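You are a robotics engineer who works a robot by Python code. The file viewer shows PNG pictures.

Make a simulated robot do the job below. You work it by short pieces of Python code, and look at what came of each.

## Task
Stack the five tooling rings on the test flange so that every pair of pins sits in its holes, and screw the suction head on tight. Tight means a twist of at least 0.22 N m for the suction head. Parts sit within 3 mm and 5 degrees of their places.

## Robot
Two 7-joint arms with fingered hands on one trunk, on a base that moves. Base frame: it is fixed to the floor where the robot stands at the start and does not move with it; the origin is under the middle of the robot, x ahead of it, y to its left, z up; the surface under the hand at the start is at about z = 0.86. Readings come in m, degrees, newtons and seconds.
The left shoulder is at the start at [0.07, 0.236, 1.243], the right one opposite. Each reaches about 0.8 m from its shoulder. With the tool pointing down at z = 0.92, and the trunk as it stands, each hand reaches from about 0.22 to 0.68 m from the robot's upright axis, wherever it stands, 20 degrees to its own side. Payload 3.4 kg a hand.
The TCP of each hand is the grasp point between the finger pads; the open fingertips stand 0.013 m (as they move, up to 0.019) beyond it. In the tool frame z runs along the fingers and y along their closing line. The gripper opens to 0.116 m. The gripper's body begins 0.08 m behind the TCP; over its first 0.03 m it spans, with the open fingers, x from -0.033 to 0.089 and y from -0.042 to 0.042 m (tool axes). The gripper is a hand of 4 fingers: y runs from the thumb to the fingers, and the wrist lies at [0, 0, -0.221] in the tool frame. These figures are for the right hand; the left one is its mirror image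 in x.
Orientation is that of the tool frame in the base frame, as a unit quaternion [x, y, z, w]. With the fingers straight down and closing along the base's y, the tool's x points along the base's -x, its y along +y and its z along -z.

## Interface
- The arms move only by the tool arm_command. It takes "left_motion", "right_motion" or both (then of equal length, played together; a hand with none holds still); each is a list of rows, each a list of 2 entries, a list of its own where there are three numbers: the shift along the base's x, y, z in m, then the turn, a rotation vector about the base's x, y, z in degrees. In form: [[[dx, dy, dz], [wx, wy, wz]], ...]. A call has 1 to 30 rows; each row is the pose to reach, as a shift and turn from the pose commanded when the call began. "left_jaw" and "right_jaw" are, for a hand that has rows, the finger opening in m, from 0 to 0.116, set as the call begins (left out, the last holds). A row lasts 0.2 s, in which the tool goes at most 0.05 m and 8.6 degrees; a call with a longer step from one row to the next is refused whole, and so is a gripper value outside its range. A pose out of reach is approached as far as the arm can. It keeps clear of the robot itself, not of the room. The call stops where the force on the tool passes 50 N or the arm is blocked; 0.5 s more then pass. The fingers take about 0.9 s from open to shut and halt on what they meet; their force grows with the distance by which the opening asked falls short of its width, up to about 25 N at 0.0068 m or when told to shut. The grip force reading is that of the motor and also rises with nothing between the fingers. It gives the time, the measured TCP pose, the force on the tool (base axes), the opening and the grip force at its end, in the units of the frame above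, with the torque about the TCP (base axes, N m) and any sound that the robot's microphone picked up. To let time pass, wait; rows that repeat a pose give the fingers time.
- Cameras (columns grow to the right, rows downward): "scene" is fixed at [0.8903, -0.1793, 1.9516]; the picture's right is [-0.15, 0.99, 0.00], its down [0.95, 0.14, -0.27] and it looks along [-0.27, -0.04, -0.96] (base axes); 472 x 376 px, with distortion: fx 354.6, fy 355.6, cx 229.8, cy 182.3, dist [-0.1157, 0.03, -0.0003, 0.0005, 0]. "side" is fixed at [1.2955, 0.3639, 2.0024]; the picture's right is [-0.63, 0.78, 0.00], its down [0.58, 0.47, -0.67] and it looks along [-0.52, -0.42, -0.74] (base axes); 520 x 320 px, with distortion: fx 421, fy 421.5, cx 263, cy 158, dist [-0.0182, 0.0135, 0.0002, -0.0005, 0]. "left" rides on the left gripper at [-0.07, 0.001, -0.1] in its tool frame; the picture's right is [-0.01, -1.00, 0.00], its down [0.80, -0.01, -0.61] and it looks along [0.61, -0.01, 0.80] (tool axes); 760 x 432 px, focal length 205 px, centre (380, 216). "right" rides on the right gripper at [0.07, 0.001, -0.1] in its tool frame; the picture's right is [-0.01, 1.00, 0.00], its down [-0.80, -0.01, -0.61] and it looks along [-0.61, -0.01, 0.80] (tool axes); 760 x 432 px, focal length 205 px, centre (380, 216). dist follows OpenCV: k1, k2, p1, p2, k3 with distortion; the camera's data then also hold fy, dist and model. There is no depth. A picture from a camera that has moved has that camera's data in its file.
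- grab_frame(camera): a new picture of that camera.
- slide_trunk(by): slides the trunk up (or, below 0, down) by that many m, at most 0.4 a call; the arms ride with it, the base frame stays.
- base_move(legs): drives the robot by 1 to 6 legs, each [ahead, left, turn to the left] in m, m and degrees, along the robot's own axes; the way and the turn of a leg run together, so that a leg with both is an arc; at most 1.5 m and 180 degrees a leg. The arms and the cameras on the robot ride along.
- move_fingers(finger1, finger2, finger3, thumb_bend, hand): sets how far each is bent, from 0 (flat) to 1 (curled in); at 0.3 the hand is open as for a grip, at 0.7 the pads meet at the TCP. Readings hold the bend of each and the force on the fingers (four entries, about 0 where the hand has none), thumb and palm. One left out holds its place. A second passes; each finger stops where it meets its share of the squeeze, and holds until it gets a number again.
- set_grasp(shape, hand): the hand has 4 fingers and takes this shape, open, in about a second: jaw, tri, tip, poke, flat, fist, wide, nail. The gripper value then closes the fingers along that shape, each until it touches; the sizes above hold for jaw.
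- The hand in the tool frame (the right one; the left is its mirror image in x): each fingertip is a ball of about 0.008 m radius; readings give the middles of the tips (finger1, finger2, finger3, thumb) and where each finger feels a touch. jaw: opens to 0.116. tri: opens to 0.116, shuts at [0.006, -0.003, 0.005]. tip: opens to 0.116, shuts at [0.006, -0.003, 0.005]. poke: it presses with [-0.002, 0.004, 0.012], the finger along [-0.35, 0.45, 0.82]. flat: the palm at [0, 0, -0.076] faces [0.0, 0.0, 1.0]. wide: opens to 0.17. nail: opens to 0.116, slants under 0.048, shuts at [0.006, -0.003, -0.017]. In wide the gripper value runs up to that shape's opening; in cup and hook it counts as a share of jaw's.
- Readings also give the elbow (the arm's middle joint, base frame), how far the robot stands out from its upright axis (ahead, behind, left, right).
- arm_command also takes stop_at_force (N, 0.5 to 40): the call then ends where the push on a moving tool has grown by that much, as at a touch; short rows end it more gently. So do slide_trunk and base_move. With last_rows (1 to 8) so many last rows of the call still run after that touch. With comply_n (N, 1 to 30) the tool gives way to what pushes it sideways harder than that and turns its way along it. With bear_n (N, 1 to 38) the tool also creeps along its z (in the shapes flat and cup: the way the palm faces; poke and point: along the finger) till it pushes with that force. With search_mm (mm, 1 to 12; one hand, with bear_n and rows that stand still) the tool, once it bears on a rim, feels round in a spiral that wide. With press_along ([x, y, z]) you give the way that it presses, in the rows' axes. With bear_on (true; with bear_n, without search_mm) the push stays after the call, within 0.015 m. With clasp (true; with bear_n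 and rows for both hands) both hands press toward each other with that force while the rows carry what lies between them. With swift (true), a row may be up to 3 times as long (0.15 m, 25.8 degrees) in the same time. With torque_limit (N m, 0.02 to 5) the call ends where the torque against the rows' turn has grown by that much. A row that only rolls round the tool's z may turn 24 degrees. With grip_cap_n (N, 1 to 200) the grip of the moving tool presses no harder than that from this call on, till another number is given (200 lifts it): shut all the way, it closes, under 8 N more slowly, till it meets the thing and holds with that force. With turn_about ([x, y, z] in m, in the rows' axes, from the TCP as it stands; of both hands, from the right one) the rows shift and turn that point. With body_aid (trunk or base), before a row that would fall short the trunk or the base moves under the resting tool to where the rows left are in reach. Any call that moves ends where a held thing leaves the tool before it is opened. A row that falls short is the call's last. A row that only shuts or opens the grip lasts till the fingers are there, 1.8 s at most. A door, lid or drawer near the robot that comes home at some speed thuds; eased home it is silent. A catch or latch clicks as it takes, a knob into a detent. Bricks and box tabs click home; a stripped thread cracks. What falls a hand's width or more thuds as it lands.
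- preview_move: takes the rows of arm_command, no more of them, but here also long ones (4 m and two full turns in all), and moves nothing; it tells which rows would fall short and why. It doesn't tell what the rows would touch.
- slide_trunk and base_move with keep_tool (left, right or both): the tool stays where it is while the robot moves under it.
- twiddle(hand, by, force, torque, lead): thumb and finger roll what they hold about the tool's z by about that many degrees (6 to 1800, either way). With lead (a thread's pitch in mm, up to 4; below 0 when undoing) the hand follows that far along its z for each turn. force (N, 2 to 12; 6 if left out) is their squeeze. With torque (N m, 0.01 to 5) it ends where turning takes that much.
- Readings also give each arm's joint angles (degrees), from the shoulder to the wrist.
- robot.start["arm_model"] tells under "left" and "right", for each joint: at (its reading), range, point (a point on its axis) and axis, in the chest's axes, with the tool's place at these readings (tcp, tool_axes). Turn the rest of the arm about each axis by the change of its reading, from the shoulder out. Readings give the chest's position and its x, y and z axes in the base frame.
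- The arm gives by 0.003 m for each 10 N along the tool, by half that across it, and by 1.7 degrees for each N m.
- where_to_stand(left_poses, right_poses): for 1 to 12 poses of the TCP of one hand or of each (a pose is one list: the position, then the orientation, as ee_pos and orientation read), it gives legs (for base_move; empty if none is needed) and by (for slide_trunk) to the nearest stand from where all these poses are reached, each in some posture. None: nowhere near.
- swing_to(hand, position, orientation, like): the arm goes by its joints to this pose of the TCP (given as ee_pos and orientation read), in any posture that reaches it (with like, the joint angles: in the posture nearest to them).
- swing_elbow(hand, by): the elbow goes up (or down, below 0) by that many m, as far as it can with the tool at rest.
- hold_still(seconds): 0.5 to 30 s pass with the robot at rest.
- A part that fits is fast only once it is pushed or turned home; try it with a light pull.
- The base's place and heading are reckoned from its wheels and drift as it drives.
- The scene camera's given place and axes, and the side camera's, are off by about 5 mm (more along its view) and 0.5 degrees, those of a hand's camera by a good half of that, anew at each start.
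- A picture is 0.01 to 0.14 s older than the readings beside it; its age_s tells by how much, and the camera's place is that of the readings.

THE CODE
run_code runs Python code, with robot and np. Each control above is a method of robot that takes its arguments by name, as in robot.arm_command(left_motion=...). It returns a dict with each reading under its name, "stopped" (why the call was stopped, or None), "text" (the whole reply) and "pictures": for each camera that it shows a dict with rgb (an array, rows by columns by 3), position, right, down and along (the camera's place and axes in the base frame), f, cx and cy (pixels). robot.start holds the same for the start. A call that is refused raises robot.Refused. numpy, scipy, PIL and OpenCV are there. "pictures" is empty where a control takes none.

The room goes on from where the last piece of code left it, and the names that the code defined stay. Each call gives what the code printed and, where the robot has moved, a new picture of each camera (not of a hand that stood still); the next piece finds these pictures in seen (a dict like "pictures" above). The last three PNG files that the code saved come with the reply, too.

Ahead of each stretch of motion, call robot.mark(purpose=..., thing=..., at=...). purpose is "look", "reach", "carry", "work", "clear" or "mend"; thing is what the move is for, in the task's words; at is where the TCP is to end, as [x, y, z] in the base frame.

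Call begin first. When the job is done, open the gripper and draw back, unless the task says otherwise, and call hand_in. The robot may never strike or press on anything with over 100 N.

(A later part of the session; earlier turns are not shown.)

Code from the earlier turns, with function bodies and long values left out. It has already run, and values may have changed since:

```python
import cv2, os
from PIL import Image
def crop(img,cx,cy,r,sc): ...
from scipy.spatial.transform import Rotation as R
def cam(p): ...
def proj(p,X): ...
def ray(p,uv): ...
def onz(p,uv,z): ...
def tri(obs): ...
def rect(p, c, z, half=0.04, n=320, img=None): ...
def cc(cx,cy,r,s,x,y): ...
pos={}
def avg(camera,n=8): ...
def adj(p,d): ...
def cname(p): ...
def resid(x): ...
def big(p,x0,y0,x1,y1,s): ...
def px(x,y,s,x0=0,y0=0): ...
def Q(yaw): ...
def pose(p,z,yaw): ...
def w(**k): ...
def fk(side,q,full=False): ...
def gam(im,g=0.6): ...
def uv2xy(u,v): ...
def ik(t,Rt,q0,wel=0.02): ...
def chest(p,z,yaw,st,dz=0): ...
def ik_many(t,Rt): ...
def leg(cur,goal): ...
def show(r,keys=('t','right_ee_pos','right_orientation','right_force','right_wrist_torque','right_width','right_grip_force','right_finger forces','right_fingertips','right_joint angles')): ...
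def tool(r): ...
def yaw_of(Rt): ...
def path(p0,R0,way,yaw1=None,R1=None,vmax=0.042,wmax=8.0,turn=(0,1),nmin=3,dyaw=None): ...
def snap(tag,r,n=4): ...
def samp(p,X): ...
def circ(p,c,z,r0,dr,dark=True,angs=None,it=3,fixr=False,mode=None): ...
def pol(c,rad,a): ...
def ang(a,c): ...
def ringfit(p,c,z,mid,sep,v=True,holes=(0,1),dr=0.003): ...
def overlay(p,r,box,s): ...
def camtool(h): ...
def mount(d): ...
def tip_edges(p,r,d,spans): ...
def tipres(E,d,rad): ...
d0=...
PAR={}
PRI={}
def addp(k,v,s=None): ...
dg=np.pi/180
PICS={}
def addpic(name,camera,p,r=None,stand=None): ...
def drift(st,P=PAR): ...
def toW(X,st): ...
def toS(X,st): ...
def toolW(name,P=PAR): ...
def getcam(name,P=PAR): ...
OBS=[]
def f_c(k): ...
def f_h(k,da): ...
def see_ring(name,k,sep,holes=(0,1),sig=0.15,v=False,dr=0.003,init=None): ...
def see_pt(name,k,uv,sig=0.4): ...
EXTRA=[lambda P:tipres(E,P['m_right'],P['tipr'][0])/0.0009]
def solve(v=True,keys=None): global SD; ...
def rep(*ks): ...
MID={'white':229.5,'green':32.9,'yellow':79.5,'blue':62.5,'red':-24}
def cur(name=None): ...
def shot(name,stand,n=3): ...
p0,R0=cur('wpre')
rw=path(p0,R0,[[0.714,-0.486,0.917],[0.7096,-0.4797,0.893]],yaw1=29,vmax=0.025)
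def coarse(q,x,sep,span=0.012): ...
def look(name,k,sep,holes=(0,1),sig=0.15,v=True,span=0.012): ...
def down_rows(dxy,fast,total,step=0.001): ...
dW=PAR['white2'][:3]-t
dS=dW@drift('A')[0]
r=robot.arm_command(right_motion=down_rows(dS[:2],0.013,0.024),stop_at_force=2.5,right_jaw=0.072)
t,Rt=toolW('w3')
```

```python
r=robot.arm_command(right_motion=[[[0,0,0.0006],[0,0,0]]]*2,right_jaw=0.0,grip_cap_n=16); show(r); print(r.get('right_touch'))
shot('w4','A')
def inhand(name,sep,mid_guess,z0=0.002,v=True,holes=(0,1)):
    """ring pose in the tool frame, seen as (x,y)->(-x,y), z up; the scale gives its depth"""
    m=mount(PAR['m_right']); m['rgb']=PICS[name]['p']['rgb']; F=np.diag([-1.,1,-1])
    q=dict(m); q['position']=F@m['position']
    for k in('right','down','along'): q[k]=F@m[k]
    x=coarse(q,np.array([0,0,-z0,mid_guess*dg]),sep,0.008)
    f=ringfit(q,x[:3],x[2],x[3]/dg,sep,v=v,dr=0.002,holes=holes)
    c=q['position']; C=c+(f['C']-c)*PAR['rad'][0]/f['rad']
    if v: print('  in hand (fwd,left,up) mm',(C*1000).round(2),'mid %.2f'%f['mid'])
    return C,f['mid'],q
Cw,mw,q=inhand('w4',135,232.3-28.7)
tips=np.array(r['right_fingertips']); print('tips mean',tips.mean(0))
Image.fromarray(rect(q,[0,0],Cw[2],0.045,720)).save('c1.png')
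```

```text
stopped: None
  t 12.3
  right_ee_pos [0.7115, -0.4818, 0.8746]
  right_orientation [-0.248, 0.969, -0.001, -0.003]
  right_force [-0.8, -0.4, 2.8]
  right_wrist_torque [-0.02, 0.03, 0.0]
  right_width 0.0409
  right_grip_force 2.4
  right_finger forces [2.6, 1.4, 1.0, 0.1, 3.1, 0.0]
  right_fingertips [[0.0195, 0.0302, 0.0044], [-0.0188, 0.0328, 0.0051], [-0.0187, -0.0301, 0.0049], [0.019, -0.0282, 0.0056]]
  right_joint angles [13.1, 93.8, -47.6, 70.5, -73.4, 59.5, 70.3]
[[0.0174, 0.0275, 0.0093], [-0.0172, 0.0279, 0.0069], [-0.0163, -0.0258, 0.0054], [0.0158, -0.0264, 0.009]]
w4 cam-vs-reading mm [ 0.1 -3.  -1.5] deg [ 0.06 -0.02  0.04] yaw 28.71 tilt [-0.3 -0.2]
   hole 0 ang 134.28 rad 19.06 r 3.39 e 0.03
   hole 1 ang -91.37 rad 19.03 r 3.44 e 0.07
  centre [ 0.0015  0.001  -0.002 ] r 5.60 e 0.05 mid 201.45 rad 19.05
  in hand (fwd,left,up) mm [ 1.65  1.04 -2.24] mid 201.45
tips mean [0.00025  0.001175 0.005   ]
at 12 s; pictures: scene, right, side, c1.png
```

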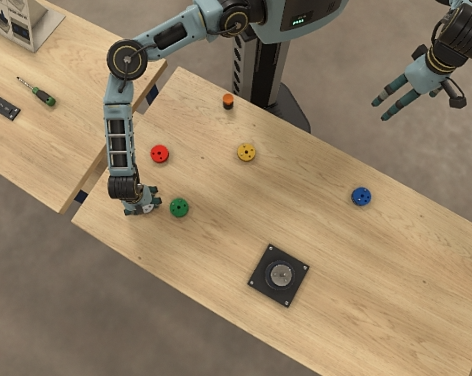

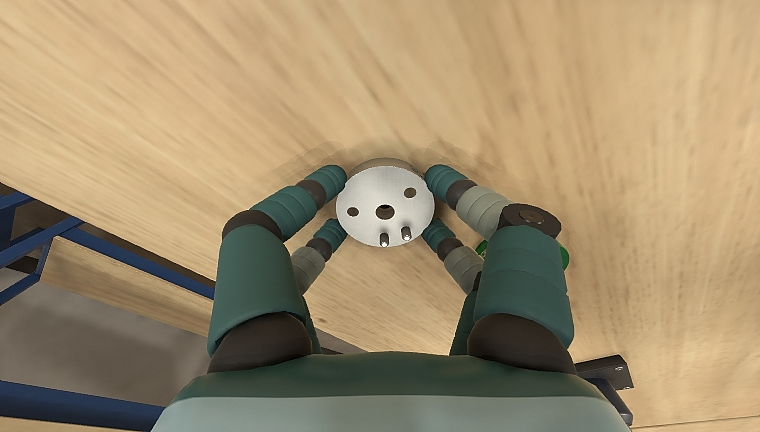

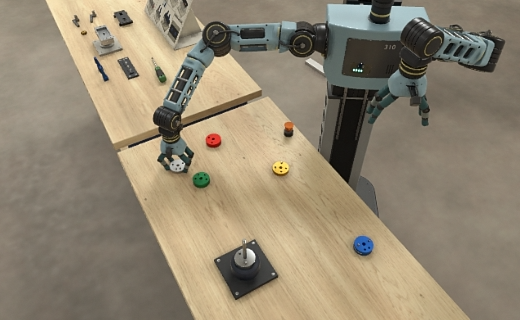

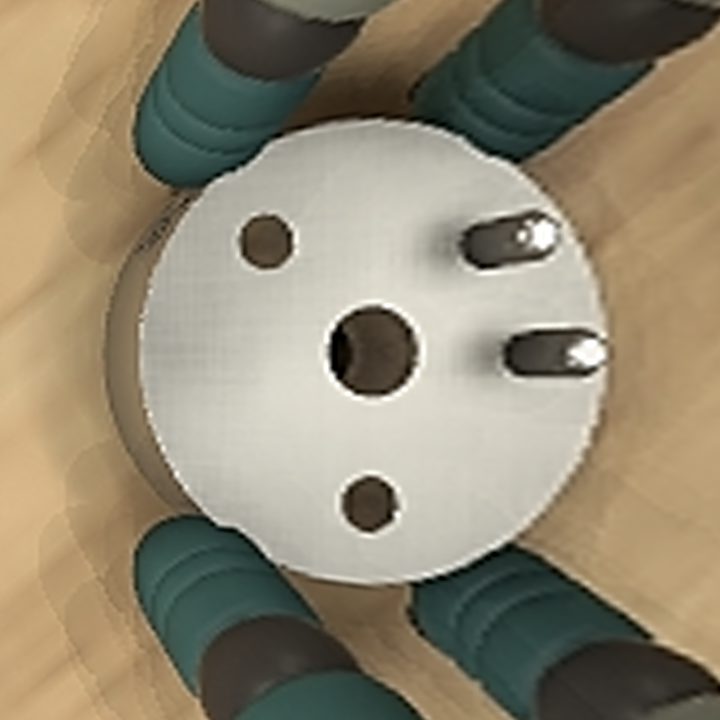

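```python
def cur(name):
    e=PICS[name]; n=PAR['n_'+name]
    return e['t']+n[:3], R.from_rotvec(n[3:])*R.from_matrix(e['R'])
robot.mark(purpose='carry',thing='white tooling ring',at=[0.861,-0.045,0.946])
p0,R0=cur('w4')
rw=path(p0,R0,[p0+[0,0,0.03],[0.69,-0.42,1.03],[0.667,-0.356,1.09]],yaw1=136,turn=(0.08,1),vmax=0.035,wmax=8.4)
rw=[[[0,0,0.002],[0,0,0]]]+rw
print(len(rw),robot.preview_move(right_motion=rw)['text'])
r=robot.arm_command(right_motion=rw); show(r); print(r.get('right_touch'))
shot('w5','A'); Cw,mw,q=inhand('w5',135,201.5)
Image.fromarray(rect(q,[0,0],Cw[2],0.045,720)).save('c1.png')
```

```text
17 every row is in reach
right fingertips at the last pose, as now bent (base frame): [[0.66, -0.389, 1.085], [0.631, -0.364, 1.085], [0.674, -0.32, 1.085], [0.7, -0.348, 1.085]]
stopped: None
  t 16.4
  right_ee_pos [0.6675, -0.3553, 1.0899]
  right_orientation [0.928, -0.372, -0.001, 0.0]
  right_force [-0.3, -1.0, -1.1]
  right_wrist_torque [-0.01, -0.02, 0.03]
  right_width 0.0389
  right_grip_force 16.0
  right_finger forces [15.5, 15.9, 14.7, 0.0, 16.4, 0.0]
  right_fingertips [[0.0196, 0.0281, 0.0043], [-0.019, 0.0304, 0.0043], [-0.0193, -0.0275, 0.0031], [0.0196, -0.0249, 0.004]]
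  right_joint angles [26.3, 113.8, -31.1, 102.3, -69.9, 82.9, -11.7]
[[0.0154, 0.0239, 0.0038], [-0.016, 0.0257, 0.0037], [-0.0155, -0.0223, 0.0038], [0.0171, -0.0209, 0.0037]]
w5 cam-vs-reading mm [ 0.2  2.1 -0.3] deg [-0.06 -0.08  0.03] yaw 136.31 tilt [-0.11  0.04]
   hole 0 ang 134.02 rad 19.31 r 3.44 e 0.06
   hole 1 ang -91.25 rad 19.18 r 3.43 e 0.05
  centre [ 0.0021  0.0013 -0.002 ] r 5.69 e 0.09 mid 201.39 rad 19.25
  in hand (fwd,left,up) mm [ 1.55  1.23 -1.2 ] mid 201.39
at 16 s; pictures: scene, right, side, c1.png
```

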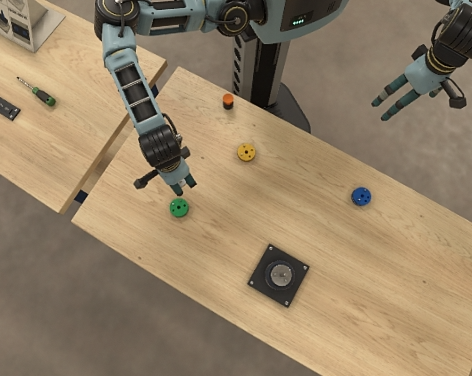

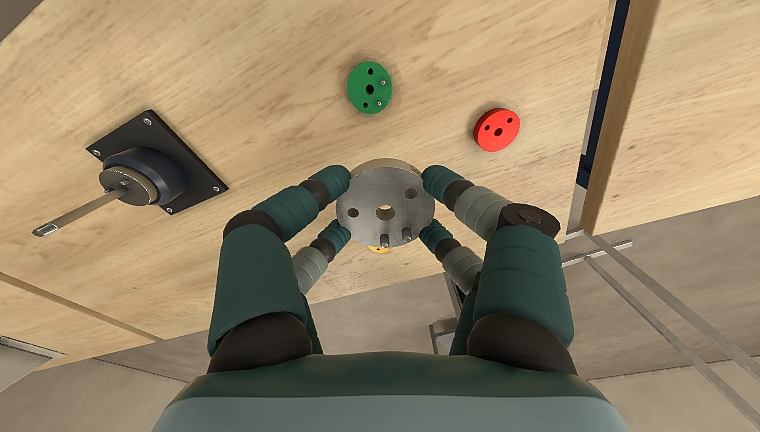

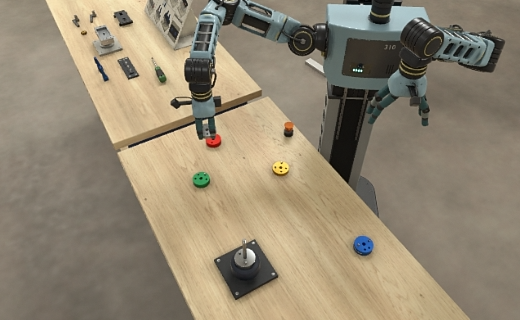

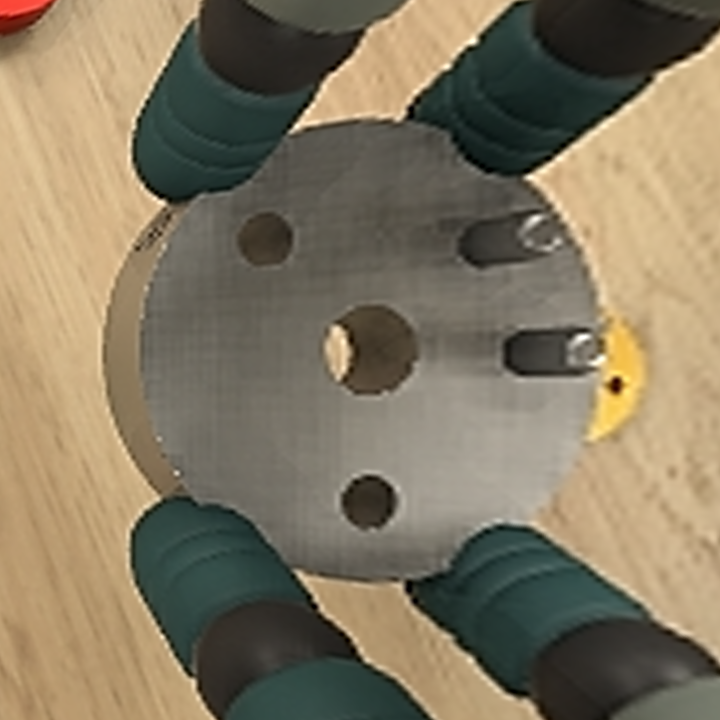

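```python
look('w5','green',165); look('w5','red',105); solve(); rep('m_right','rad','green','red','stud','flange','D_A')
L=leg(r['robot x, y, heading'],(0.193,0.1745,35)); print(L)
robot.mark(purpose='carry',thing='white tooling ring',at=[0.861,-0.045,0.946])
r=robot.base_move(legs=[L]); show(r); print(r['robot x, y, heading'])
addp('D_B',PAR['D_A'].copy(),[.012,.012,1*dg])
shot('w6','B'); Cw,mw,q=inhand('w6',135,201.5)
Image.fromarray(np.hstack([rect(getcam('w6'),PAR['flange'],PAR['flange'][2],0.045,720),rect(getcam('w6'),PAR['stud'],PAR['stud'][2],0.045,720)])).save('c1.png')
```

```text
w5 green coarse shift mm [0.2 2.7] 0.0
   hole 0 ang -48.69 rad 19.07 r 3.26 e 0.14
   hole 1 ang 116.87 rad 18.95 r 3.32 e 0.09
  centre [ 0.7067 -0.3696  0.8771] r 5.60 e 0.07 mid 34.09 rad 19.01
w5 red coarse shift mm [0.8 2.7] 0.0
   hole 0 ang -77.49 rad 18.92 r 3.41 e 0.10
   hole 1 ang 27.71 rad 18.88 r 3.41 e 0.11
  centre [ 0.5415 -0.4667  0.8773] r 5.70 e 0.13 mid -24.89 rad 18.90
rms 0.48 worst [('Sright', 'green', [2.1, -0.4]), ('Sscene', 'stud', [1.5, -0.1]), ('Sscene', 'red', [-0.6, 1.3]), ('Sscene', 'yellow', [-0.4, -1.3])]
m_right [ 0.1 -4.3  5.3] [-0.35  0.28 -0.55] +- [0.4 0.3 0.7] [0.11 0.1  0.12]
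rad [19.1] [] +- [0.1] []
green [ 705.9 -371.3  877.4] [33.89] +- [1.2 1.2 1. ] [0.41]
red [ 540.6 -468.3  877.7] [-24.5] +- [1.1 1.  1. ] [0.43]
stud [ 862.5  -39.7 1021.2] [] +- [1.8 1.9 1.9] []
flange [863.6 -37.9 930.4] [] +- [1.9 1.8 3. ] []
D_A [-1.2  0.1] [0.08] +- [1.2 1.4] [0.1]
[0.26947078899266996, 0.18242999720349704, 0.0]
stopped: None
  t 18.7
  right_ee_pos [0.7813, -0.0535, 1.0904]
  right_orientation [0.929, -0.37, 0.0, -0.001]
  right_force [-1.0, 0.0, 0.1]
  right_wrist_torque [-0.02, 0.0, 0.03]
  right_width 0.0389
  right_grip_force 16.3
  right_finger forces [15.6, 15.9, 14.9, 0.1, 16.4, 0.0]
  right_fingertips [[0.0196, 0.0281, 0.0043], [-0.019, 0.0304, 0.0043], [-0.0193, -0.0275, 0.0031], [0.0196, -0.0249, 0.004]]
  right_joint angles [26.4, 113.9, -31.3, 102.3, -69.8, 82.8, -11.7]
[0.1899, 0.1708, 35.4]
w6 cam-vs-reading mm [ 0.3  1.2 -1.5] deg [ 0.1   0.05 -0.03] yaw 136.57 tilt [0.04 0.11]
   hole 0 ang 134.10 rad 19.27 r 3.43 e 0.06
   hole 1 ang -91.35 rad 19.16 r 3.42 e 0.06
  centre [ 0.0021  0.0013 -0.002 ] r 5.67 e 0.10 mid 201.38 rad 19.22
  in hand (fwd,left,up) mm [ 1.62  1.24 -1.31] mid 201.38
at 19 s; pictures: scene, right, left, side, c1.png
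```

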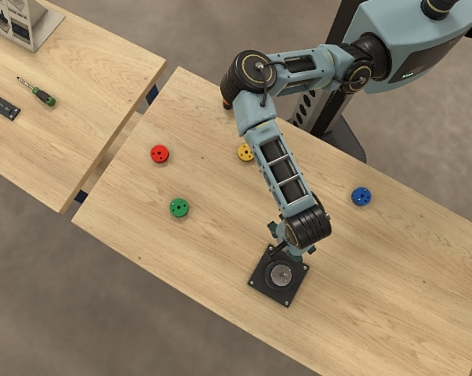

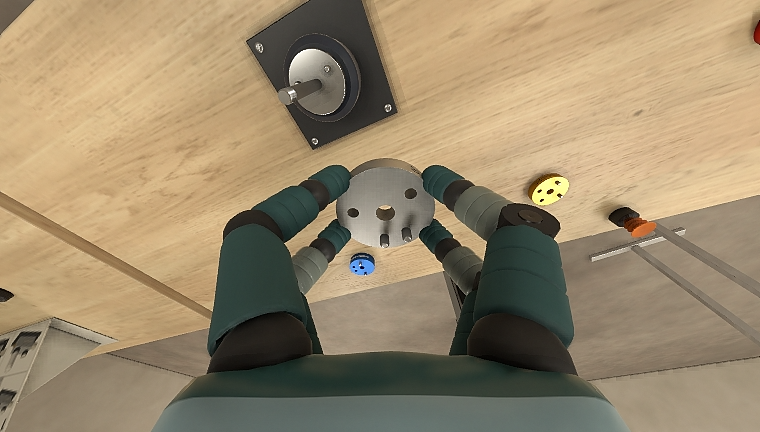

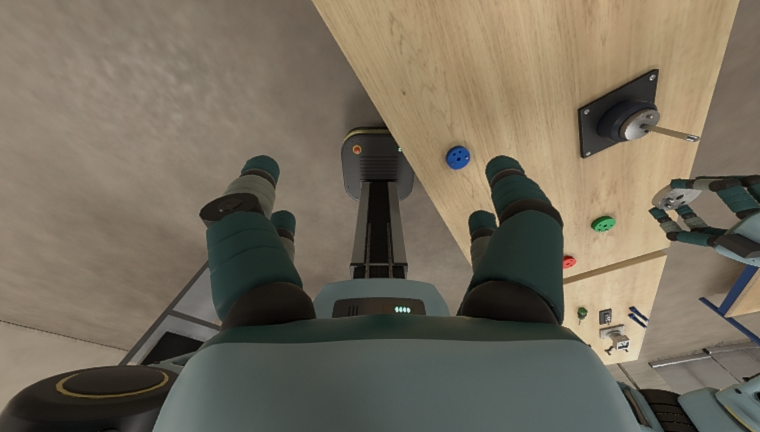

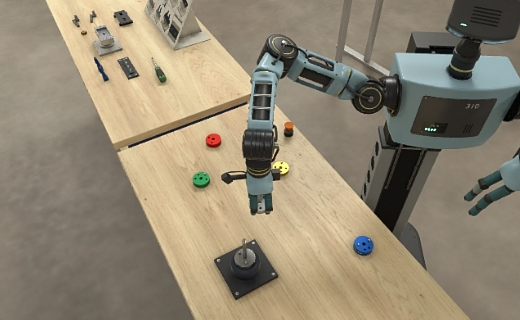

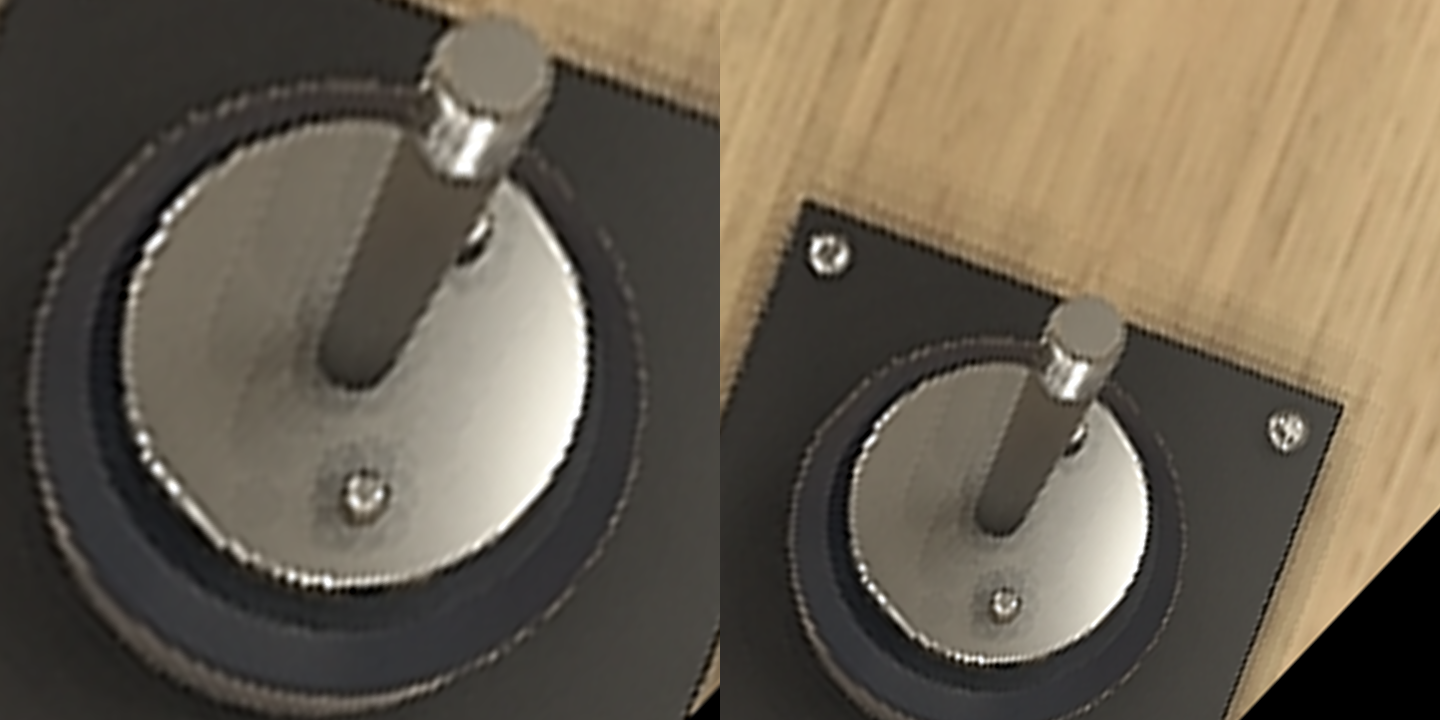

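```python
def rpt(name,c,half,n,x,y,z=None):
    """a point picked in a top view -> pixel of the picture"""
    X=[c[0]+(x+.5)/n*2*half-half,c[1]-((y+.5)/n*2*half-half),c[2] if z is None else z]
    return proj(getcam(name),X)
def drop(name,k): OBS[:]=[o for o in OBS if not(o[0]==name and o[4]==k)]
q=getcam('w6'); Fc=PAR['flange'].copy(); Sc=PAR['stud'].copy()
cF,rF,e,_=circ(q,[Fc[0]-0.0005,Fc[1]+0.001],Fc[2],0.0292,0.002,mode='bright',angs=list(range(85,400,5))); print('flange',cF,rF,e)
see_pt('w6','flange',proj(q,cF),0.25)
see_pt('w6','stud',rpt('w6',Sc,0.045,720,1085-720,332),0.35)
see_pt('w6','bolt1',rpt('w6',Sc,0.045,720,829-720,254),0.35); see_pt('w6','bolt2',rpt('w6',Sc,0.045,720,1287-720,431),0.35)
look('w6','yellow',75); look('w6','blue',45)
addpic('Bleft','left',avg('left',4),None,'B'); look('Bleft','blue',45,sig=0.2); look('Bleft','green',165,sig=0.25)
drop('Sscene','stud'); drop('Sside','stud'); drop('Aright','stud')
EXTRA.append(lambda P:(P['stud'][:2]-P['flange'][:2])/0.0002)
Image.fromarray(big(PICS['w5']['p'],20,100,240,250,7)).save('c1.png')
Image.fromarray(big(PICS['Bleft']['p'],570,60,720,230,7)).save('c2.png')
Image.fromarray(big(PICS['w6']['p'],240,20,410,160,8)).save('c3.png')
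solve(); rep('m_right','rad','stud','flange','D_B','n_w6')
```

```text
flange [ 0.86286591 -0.03708024  0.93037673] 0.029072443562811467 0.11195642933247221
w6 yellow coarse shift mm [2.2 0.3] 0.0
   hole 0 ang 43.68 rad 18.87 r 3.29 e 0.26
   hole 1 ang 118.77 rad 19.06 r 3.27 e 0.13
  centre [ 0.4946 -0.1889  0.8742] r 5.38 e 0.20 mid 81.22 rad 18.97
w6 blue coarse shift mm [ 1.8 -2.3] 0.0
   hole 0 ang 40.29 rad 18.60 r 2.45 e 0.20
   hole 1 ang 85.22 rad 18.80 r 2.46 e 0.18
  centre [0.5851 0.1926 0.881 ] r 5.19 e 0.19 mid 62.75 rad 18.70
Bleft blue coarse shift mm [-0.2 -0.8] 0.0
   hole 0 ang 39.99 rad 19.03 r 2.48 e 0.13
   hole 1 ang 85.27 rad 18.93 r 3.03 e 0.09
  centre [0.5829 0.1941 0.881 ] r 4.69 e 0.18 mid 62.63 rad 18.98
Bleft green coarse shift mm [2.2 0.7] 2.0
   hole 0 ang -46.19 rad 17.98 r 2.56 e 0.16
   hole 1 ang 116.52 rad 18.96 r 3.11 e 0.24
  centre [ 0.7084 -0.3706  0.8774] r 4.68 e 0.19 mid 35.17 rad 18.47
rms 0.45 worst [('Sright', 'green', [2.1, -0.5]), ('Sscene', 'red', [-0.7, 1.3]), ('Sscene', 'yellow', [-0.1, -1.3]), ('sd1', 'white2', [-0.1, -1.2])]
m_right [ 0.4 -4.1  5.2] [-0.27  0.21 -0.5 ] +- [0.4 0.3 0.7] [0.08 0.08 0.11]
rad [19.1] [] +- [0.1] []
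stud [ 863.5  -38.8 1021.7] [] +- [1.6 1.5 1.7] []
flange [863.5 -38.8 928.2] [] +- [1.6 1.5 2. ] []
D_B [-0.8  1.1] [-0.16] +- [1.6 1.7] [0.1]
n_w6 [ 0.  -0.2  0.2] [0.01 0.02 0.02] +- [0.4 0.4 0.4] [0.07 0.07 0.06]
at 19 s; pictures: c1.png, c2.png, c3.png
```

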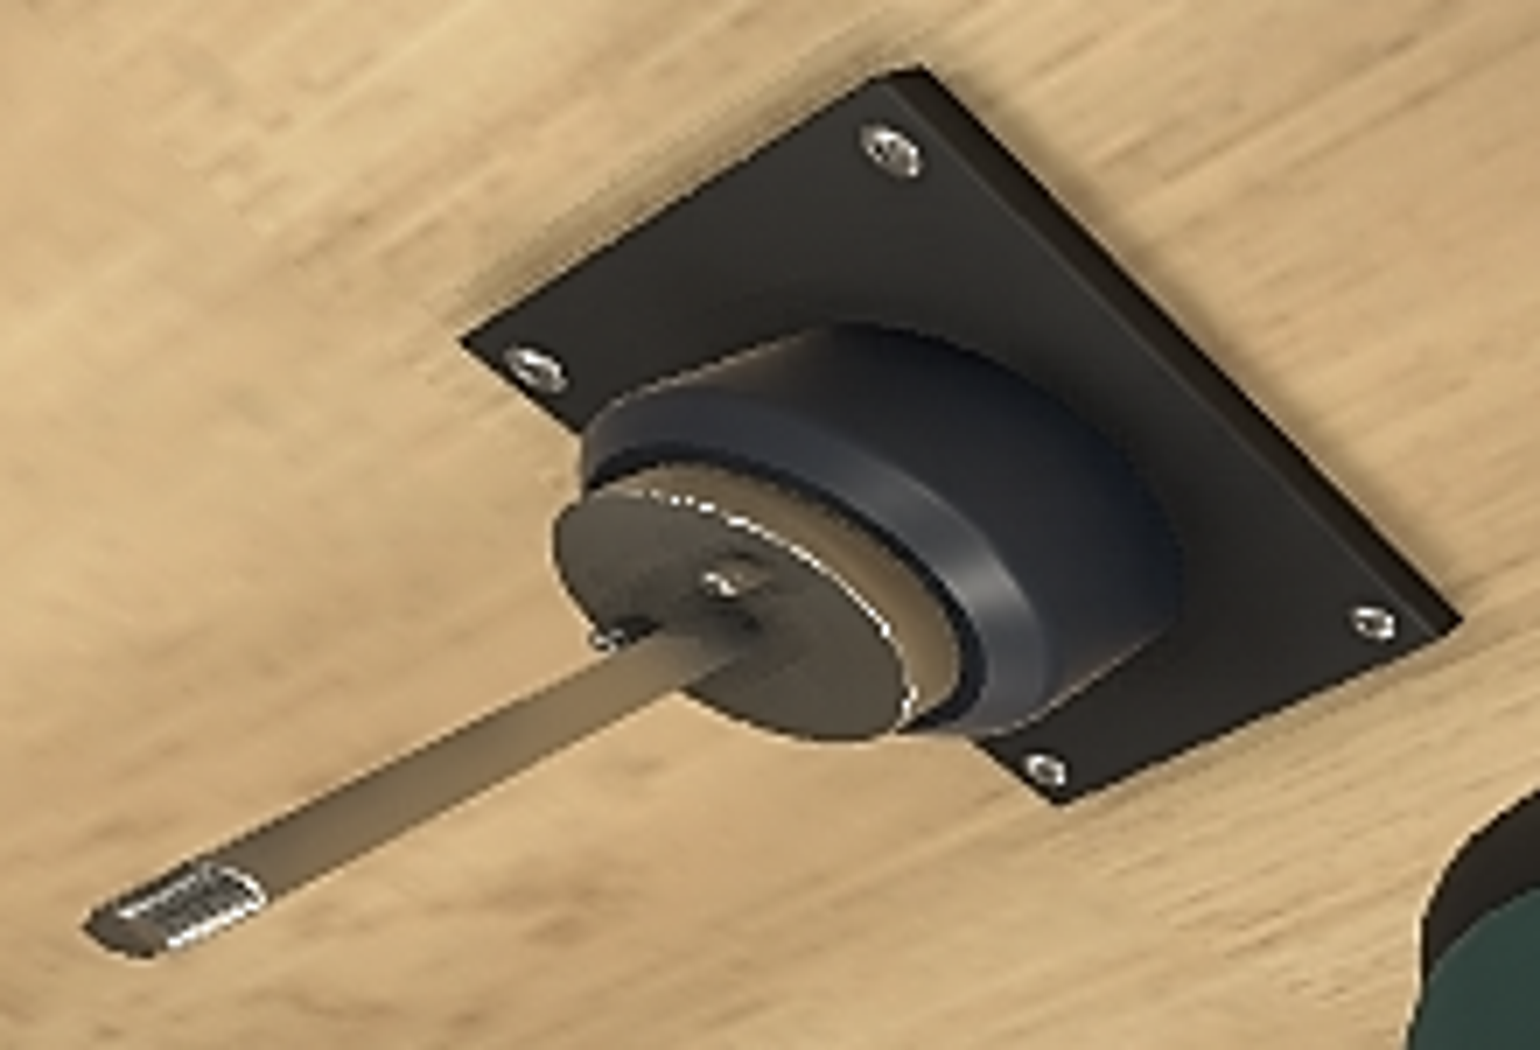

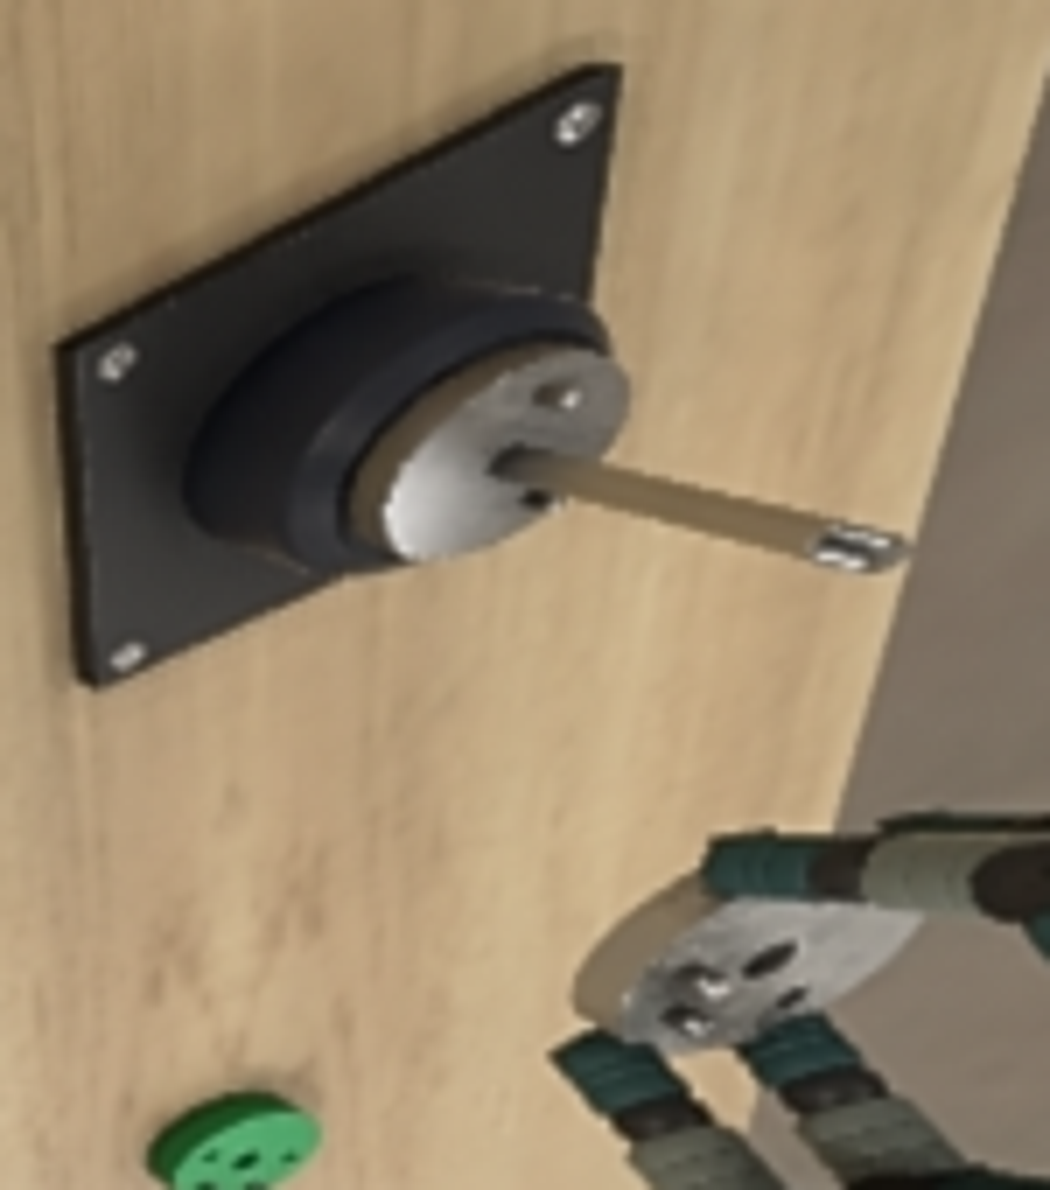

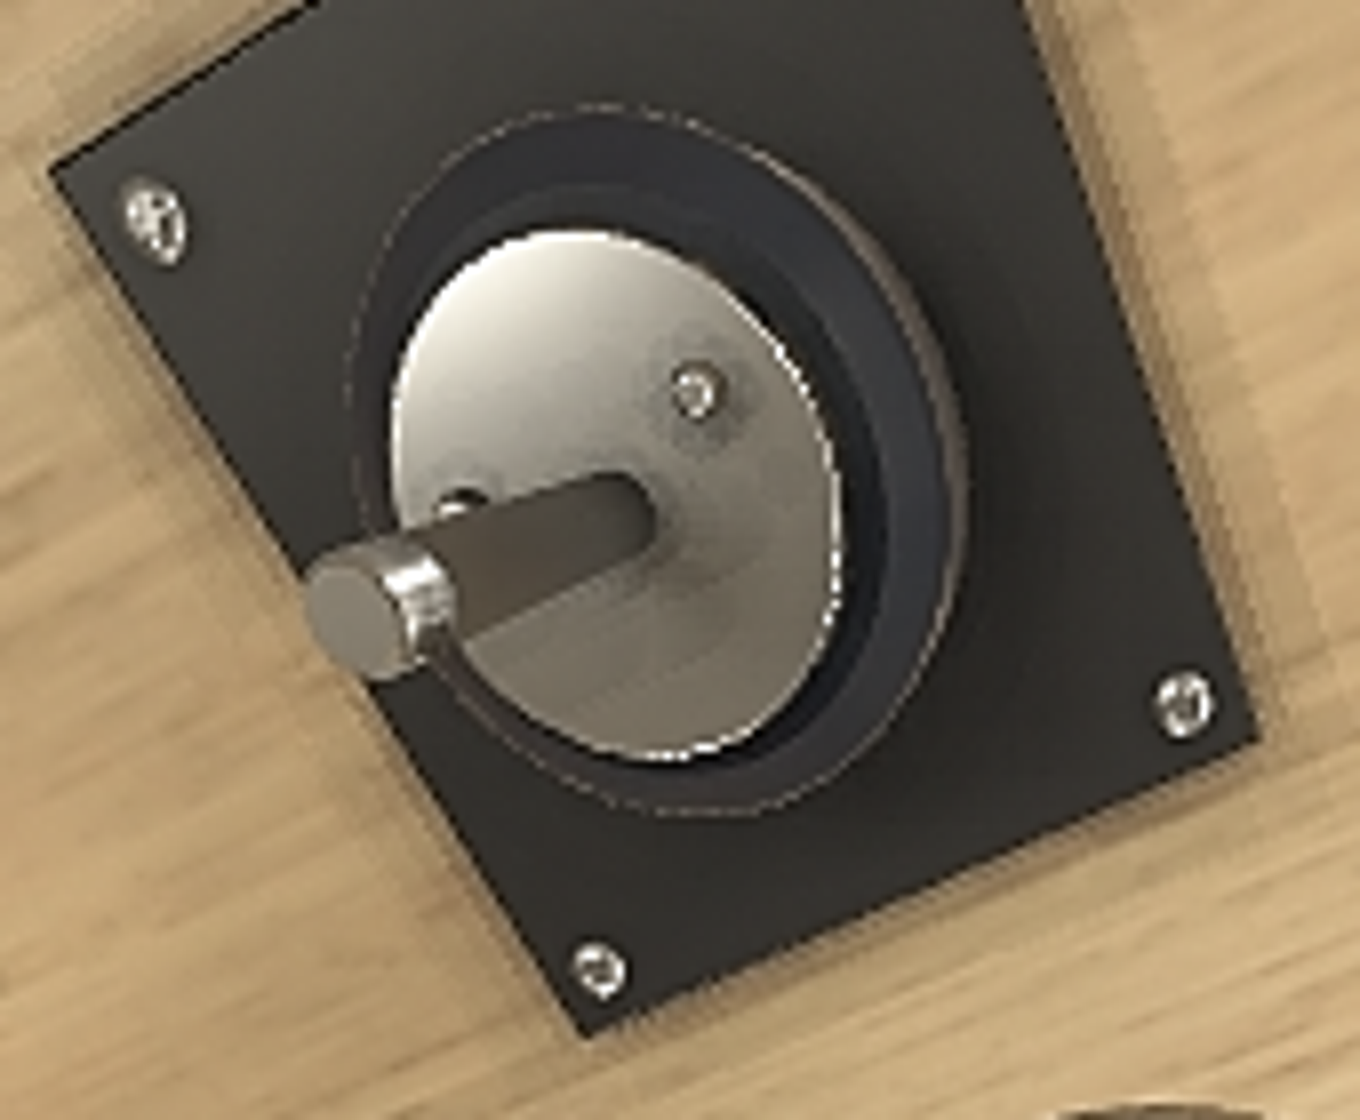

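```python
def assoc(name,uv,keys,sig):
    q=getcam(name); d=[np.linalg.norm(proj(q,PAR[k][:3])-np.array(uv)) for k in keys]; k=keys[int(np.argmin(d))]
    print(name,k,round(min(d),2),end=' | '); drop(name,k); see_pt(name,k,uv,sig)
B=['bolt%d'%j for j in range(4)]
for xy in [(891,152),(535,370),(1373,622),(1045,770)]: assoc('w5',px(*xy,7,20,100),B,0.35)
for xy in [(577,122),(116,361),(127,656)]: assoc('Bleft',px(*xy,7,570,60),B,0.35)
for xy in [(156,221),(1186,705),(600,969)]: assoc('w6',px(*xy,8,240,20),B,0.35)
see_pt('w5','stud',px(121,935,7,20,100),0.6); see_pt('Bleft','stud',px(888,555,7,570,60),0.6)
addp('fpin',[0.008,-22*dg],[0.003,10*dg])
def f_pin(da): return lambda P:P['flange'][:3]+np.array([P['rad'][0]*np.cos(P['fpin'][1]+da*dg),P['rad'][0]*np.sin(P['fpin'][1]+da*dg),P['fpin'][0]])
for name,uv,sg in [('w6',px(696,393,8,240,20),0.4),('w5',px(720,583,7,20,100),0.6),('w5',px(605,640,7,20,100),0.6),('Bleft',px(568,398,7,570,60),0.6)]:
    q=getcam(name); d=[np.linalg.norm(proj(q,f_pin(da)(PAR))-np.array(uv)) for da in(-67.5,67.5)]; print(name,np.round(d,1))
    OBS.append((name,f_pin([-67.5,67.5][int(np.argmin(d))]),np.array(uv),sg,'fpin'))
q=getcam('Bleft'); cF,rF,e,_=circ(q,PAR['flange'],PAR['flange'][2],0.029,0.003,dark=False,angs=range(0,360,5)); print('left flange',cF,rF,e)
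EXTRA.append(lambda P:(P['stud'][2:3]*0))
solve(); rep('m_right','rad','stud','flange','D_B','n_w6'); print('pin',PAR['fpin'][0],PAR['fpin'][1]/dg,SD['fpin'][1]/dg)
print('stud here',toS(PAR['stud'],'B'),'flange here',toS(PAR['flange'],'B'))
q=getcam('w6'); print(circ(q,PAR['flange'],PAR['flange'][2],0.0292,0.002,mode='bright',angs=list(range(85,400,5)))[:3])
```

```text
w5 bolt3 0.21 | w5 bolt2 0.44 | w5 bolt0 0.43 | w5 bolt1 0.66 | Bleft bolt2 0.54 | Bleft bolt1 0.65 | Bleft bolt0 0.52 | w6 bolt2 0.25 | w6 bolt0 0.29 | w6 bolt1 0.06 | w6 [ 0.2 34. ]
w5 [ 0.8 19.1]
w5 [17.8  1.1]
Bleft [15.4  0.3]
left flange [ 0.86359109 -0.03926478  0.92822158] 0.02933110390275563 0.32323911749715556
rms 0.44 worst [('Sright', 'green', [2.2, -0.5]), ('Sscene', 'yellow', [-0.3, -1.3]), ('Sscene', 'red', [-0.8, 1.3]), ('Sside', 'green', [1.2, 0.7])]
m_right [ 0.3 -4.1  5.2] [-0.27  0.22 -0.5 ] +- [0.3 0.3 0.7] [0.07 0.08 0.11]
rad [19.1] [] +- [0.1] []
stud [ 863.7  -39.1 1022.5] [] +- [1.5 1.5 0.9] []
flange [863.7 -39.  928.5] [] +- [1.5 1.5 1.5] []
D_B [-0.6  1.1] [-0.17] +- [1.5 1.7] [0.1]
n_w6 [ 0.1 -0.2  0.3] [0.01 0.04 0.02] +- [0.4 0.4 0.4] [0.06 0.06 0.06]
pin 0.0069122032149221595 -21.91071878876908 0.846242474202715
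stud here [ 0.86440547 -0.03793135  1.02247701] flange here [ 0.86440935 -0.03787145  0.92847647]
(array([ 0.8636359 , -0.03896138,  0.92847647]), np.float64(0.029348789515584582), np.float64(0.11984622506409914))
at 19 s; pictures: none, as the robot has not moved
```

```python
def goal(C,midh,midW,z):
    """TCP position and attitude (this stand) that put the held ring on the stud's axis, holes' middle at midW"""
    yaw=midW-PAR['D_B'][2]/dg-midh; Rz=R.from_euler('z',yaw,degrees=True)
    s=toS(PAR['stud'],'B'); o=Rz.apply([C[0],C[1],0])
    return np.array([s[0]-o[0],s[1]-o[1],z]),R.from_quat(Q(yaw))
def offs(name,C,midh):
    """held ring against the stud's axis, by the adjustment"""
    t,Rt=toolW(name); X=t+Rt@np.array([-C[0],C[1],-C[2]-0.012*0]); ax=Rt@[0,0,1]
    return (PAR['stud']-X)[:2],X[2],yaw_of(R.from_matrix(Rt))+midh,np.degrees(ax[:2])
p0,R0=cur('w6'); g,Rg=goal(Cw,mw,PAR['fpin'][1]/dg,1.045)
robot.mark(purpose='carry',thing='white tooling ring',at=[float(g[0]),float(g[1]),0.946])
rw=path(p0,R0,[g+[-0.018,-0.003,0.018],g],R1=Rg,vmax=0.028)
r=robot.arm_command(right_motion=rw); show(r)
shot('w7','B'); Cw,mw,q=inhand('w7',135,201.5)
Image.fromarray(rect(getcam('w7'),PAR['flange'],PAR['flange'][2],0.06,720)).save('c1.png')
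Image.fromarray(big(avg('left',3),630,90,760,200,8)).save('c2.png')
Image.fromarray(big(PICS['w7']['p'],290,40,480,260,5)).save('c3.png')
print(offs('w7',Cw,mw))
```

```text
stopped: None
  t 21.3
  right_ee_pos [0.8662, -0.039, 1.0463]
  right_orientation [0.93, -0.367, -0.001, 0.0]
  right_force [1.3, -0.3, -0.4]
  right_wrist_torque [-0.01, 0.02, -0.02]
  right_width 0.0393
  right_grip_force 15.5
  right_finger forces [16.1, 16.4, 15.6, 0.0, 16.8, 0.1]
  right_fingertips [[0.0196, 0.0281, 0.0043], [-0.019, 0.0304, 0.0043], [-0.0193, -0.0275, 0.0031], [0.0196, -0.0249, 0.004]]
  right_joint angles [-25.8, 107.5, 12.9, 78.5, -71.5, 79.8, -18.8]
w7 cam-vs-reading mm [ 1.8  2.5 -1.2] deg [-0.02 -0.09  0.09] yaw 136.93 tilt [-0.11  0.04]
   hole 0 ang 134.07 rad 19.20 r 3.40 e 0.06
   hole 1 ang -91.06 rad 19.27 r 3.46 e 0.07
  centre [ 0.0021  0.0013 -0.002 ] r 5.69 e 0.07 mid 201.51 rad 19.24
  in hand (fwd,left,up) mm [ 1.52  1.27 -1.2 ] mid 201.51
(array([-0.00165604, -0.00156744]), np.float64(1.0439307055332372), np.float64(338.3531508206461), array([-0.01336249,  0.02035922]))
at 21 s; pictures: scene, right, left, side, c1.png, c2.png, c3.png
```

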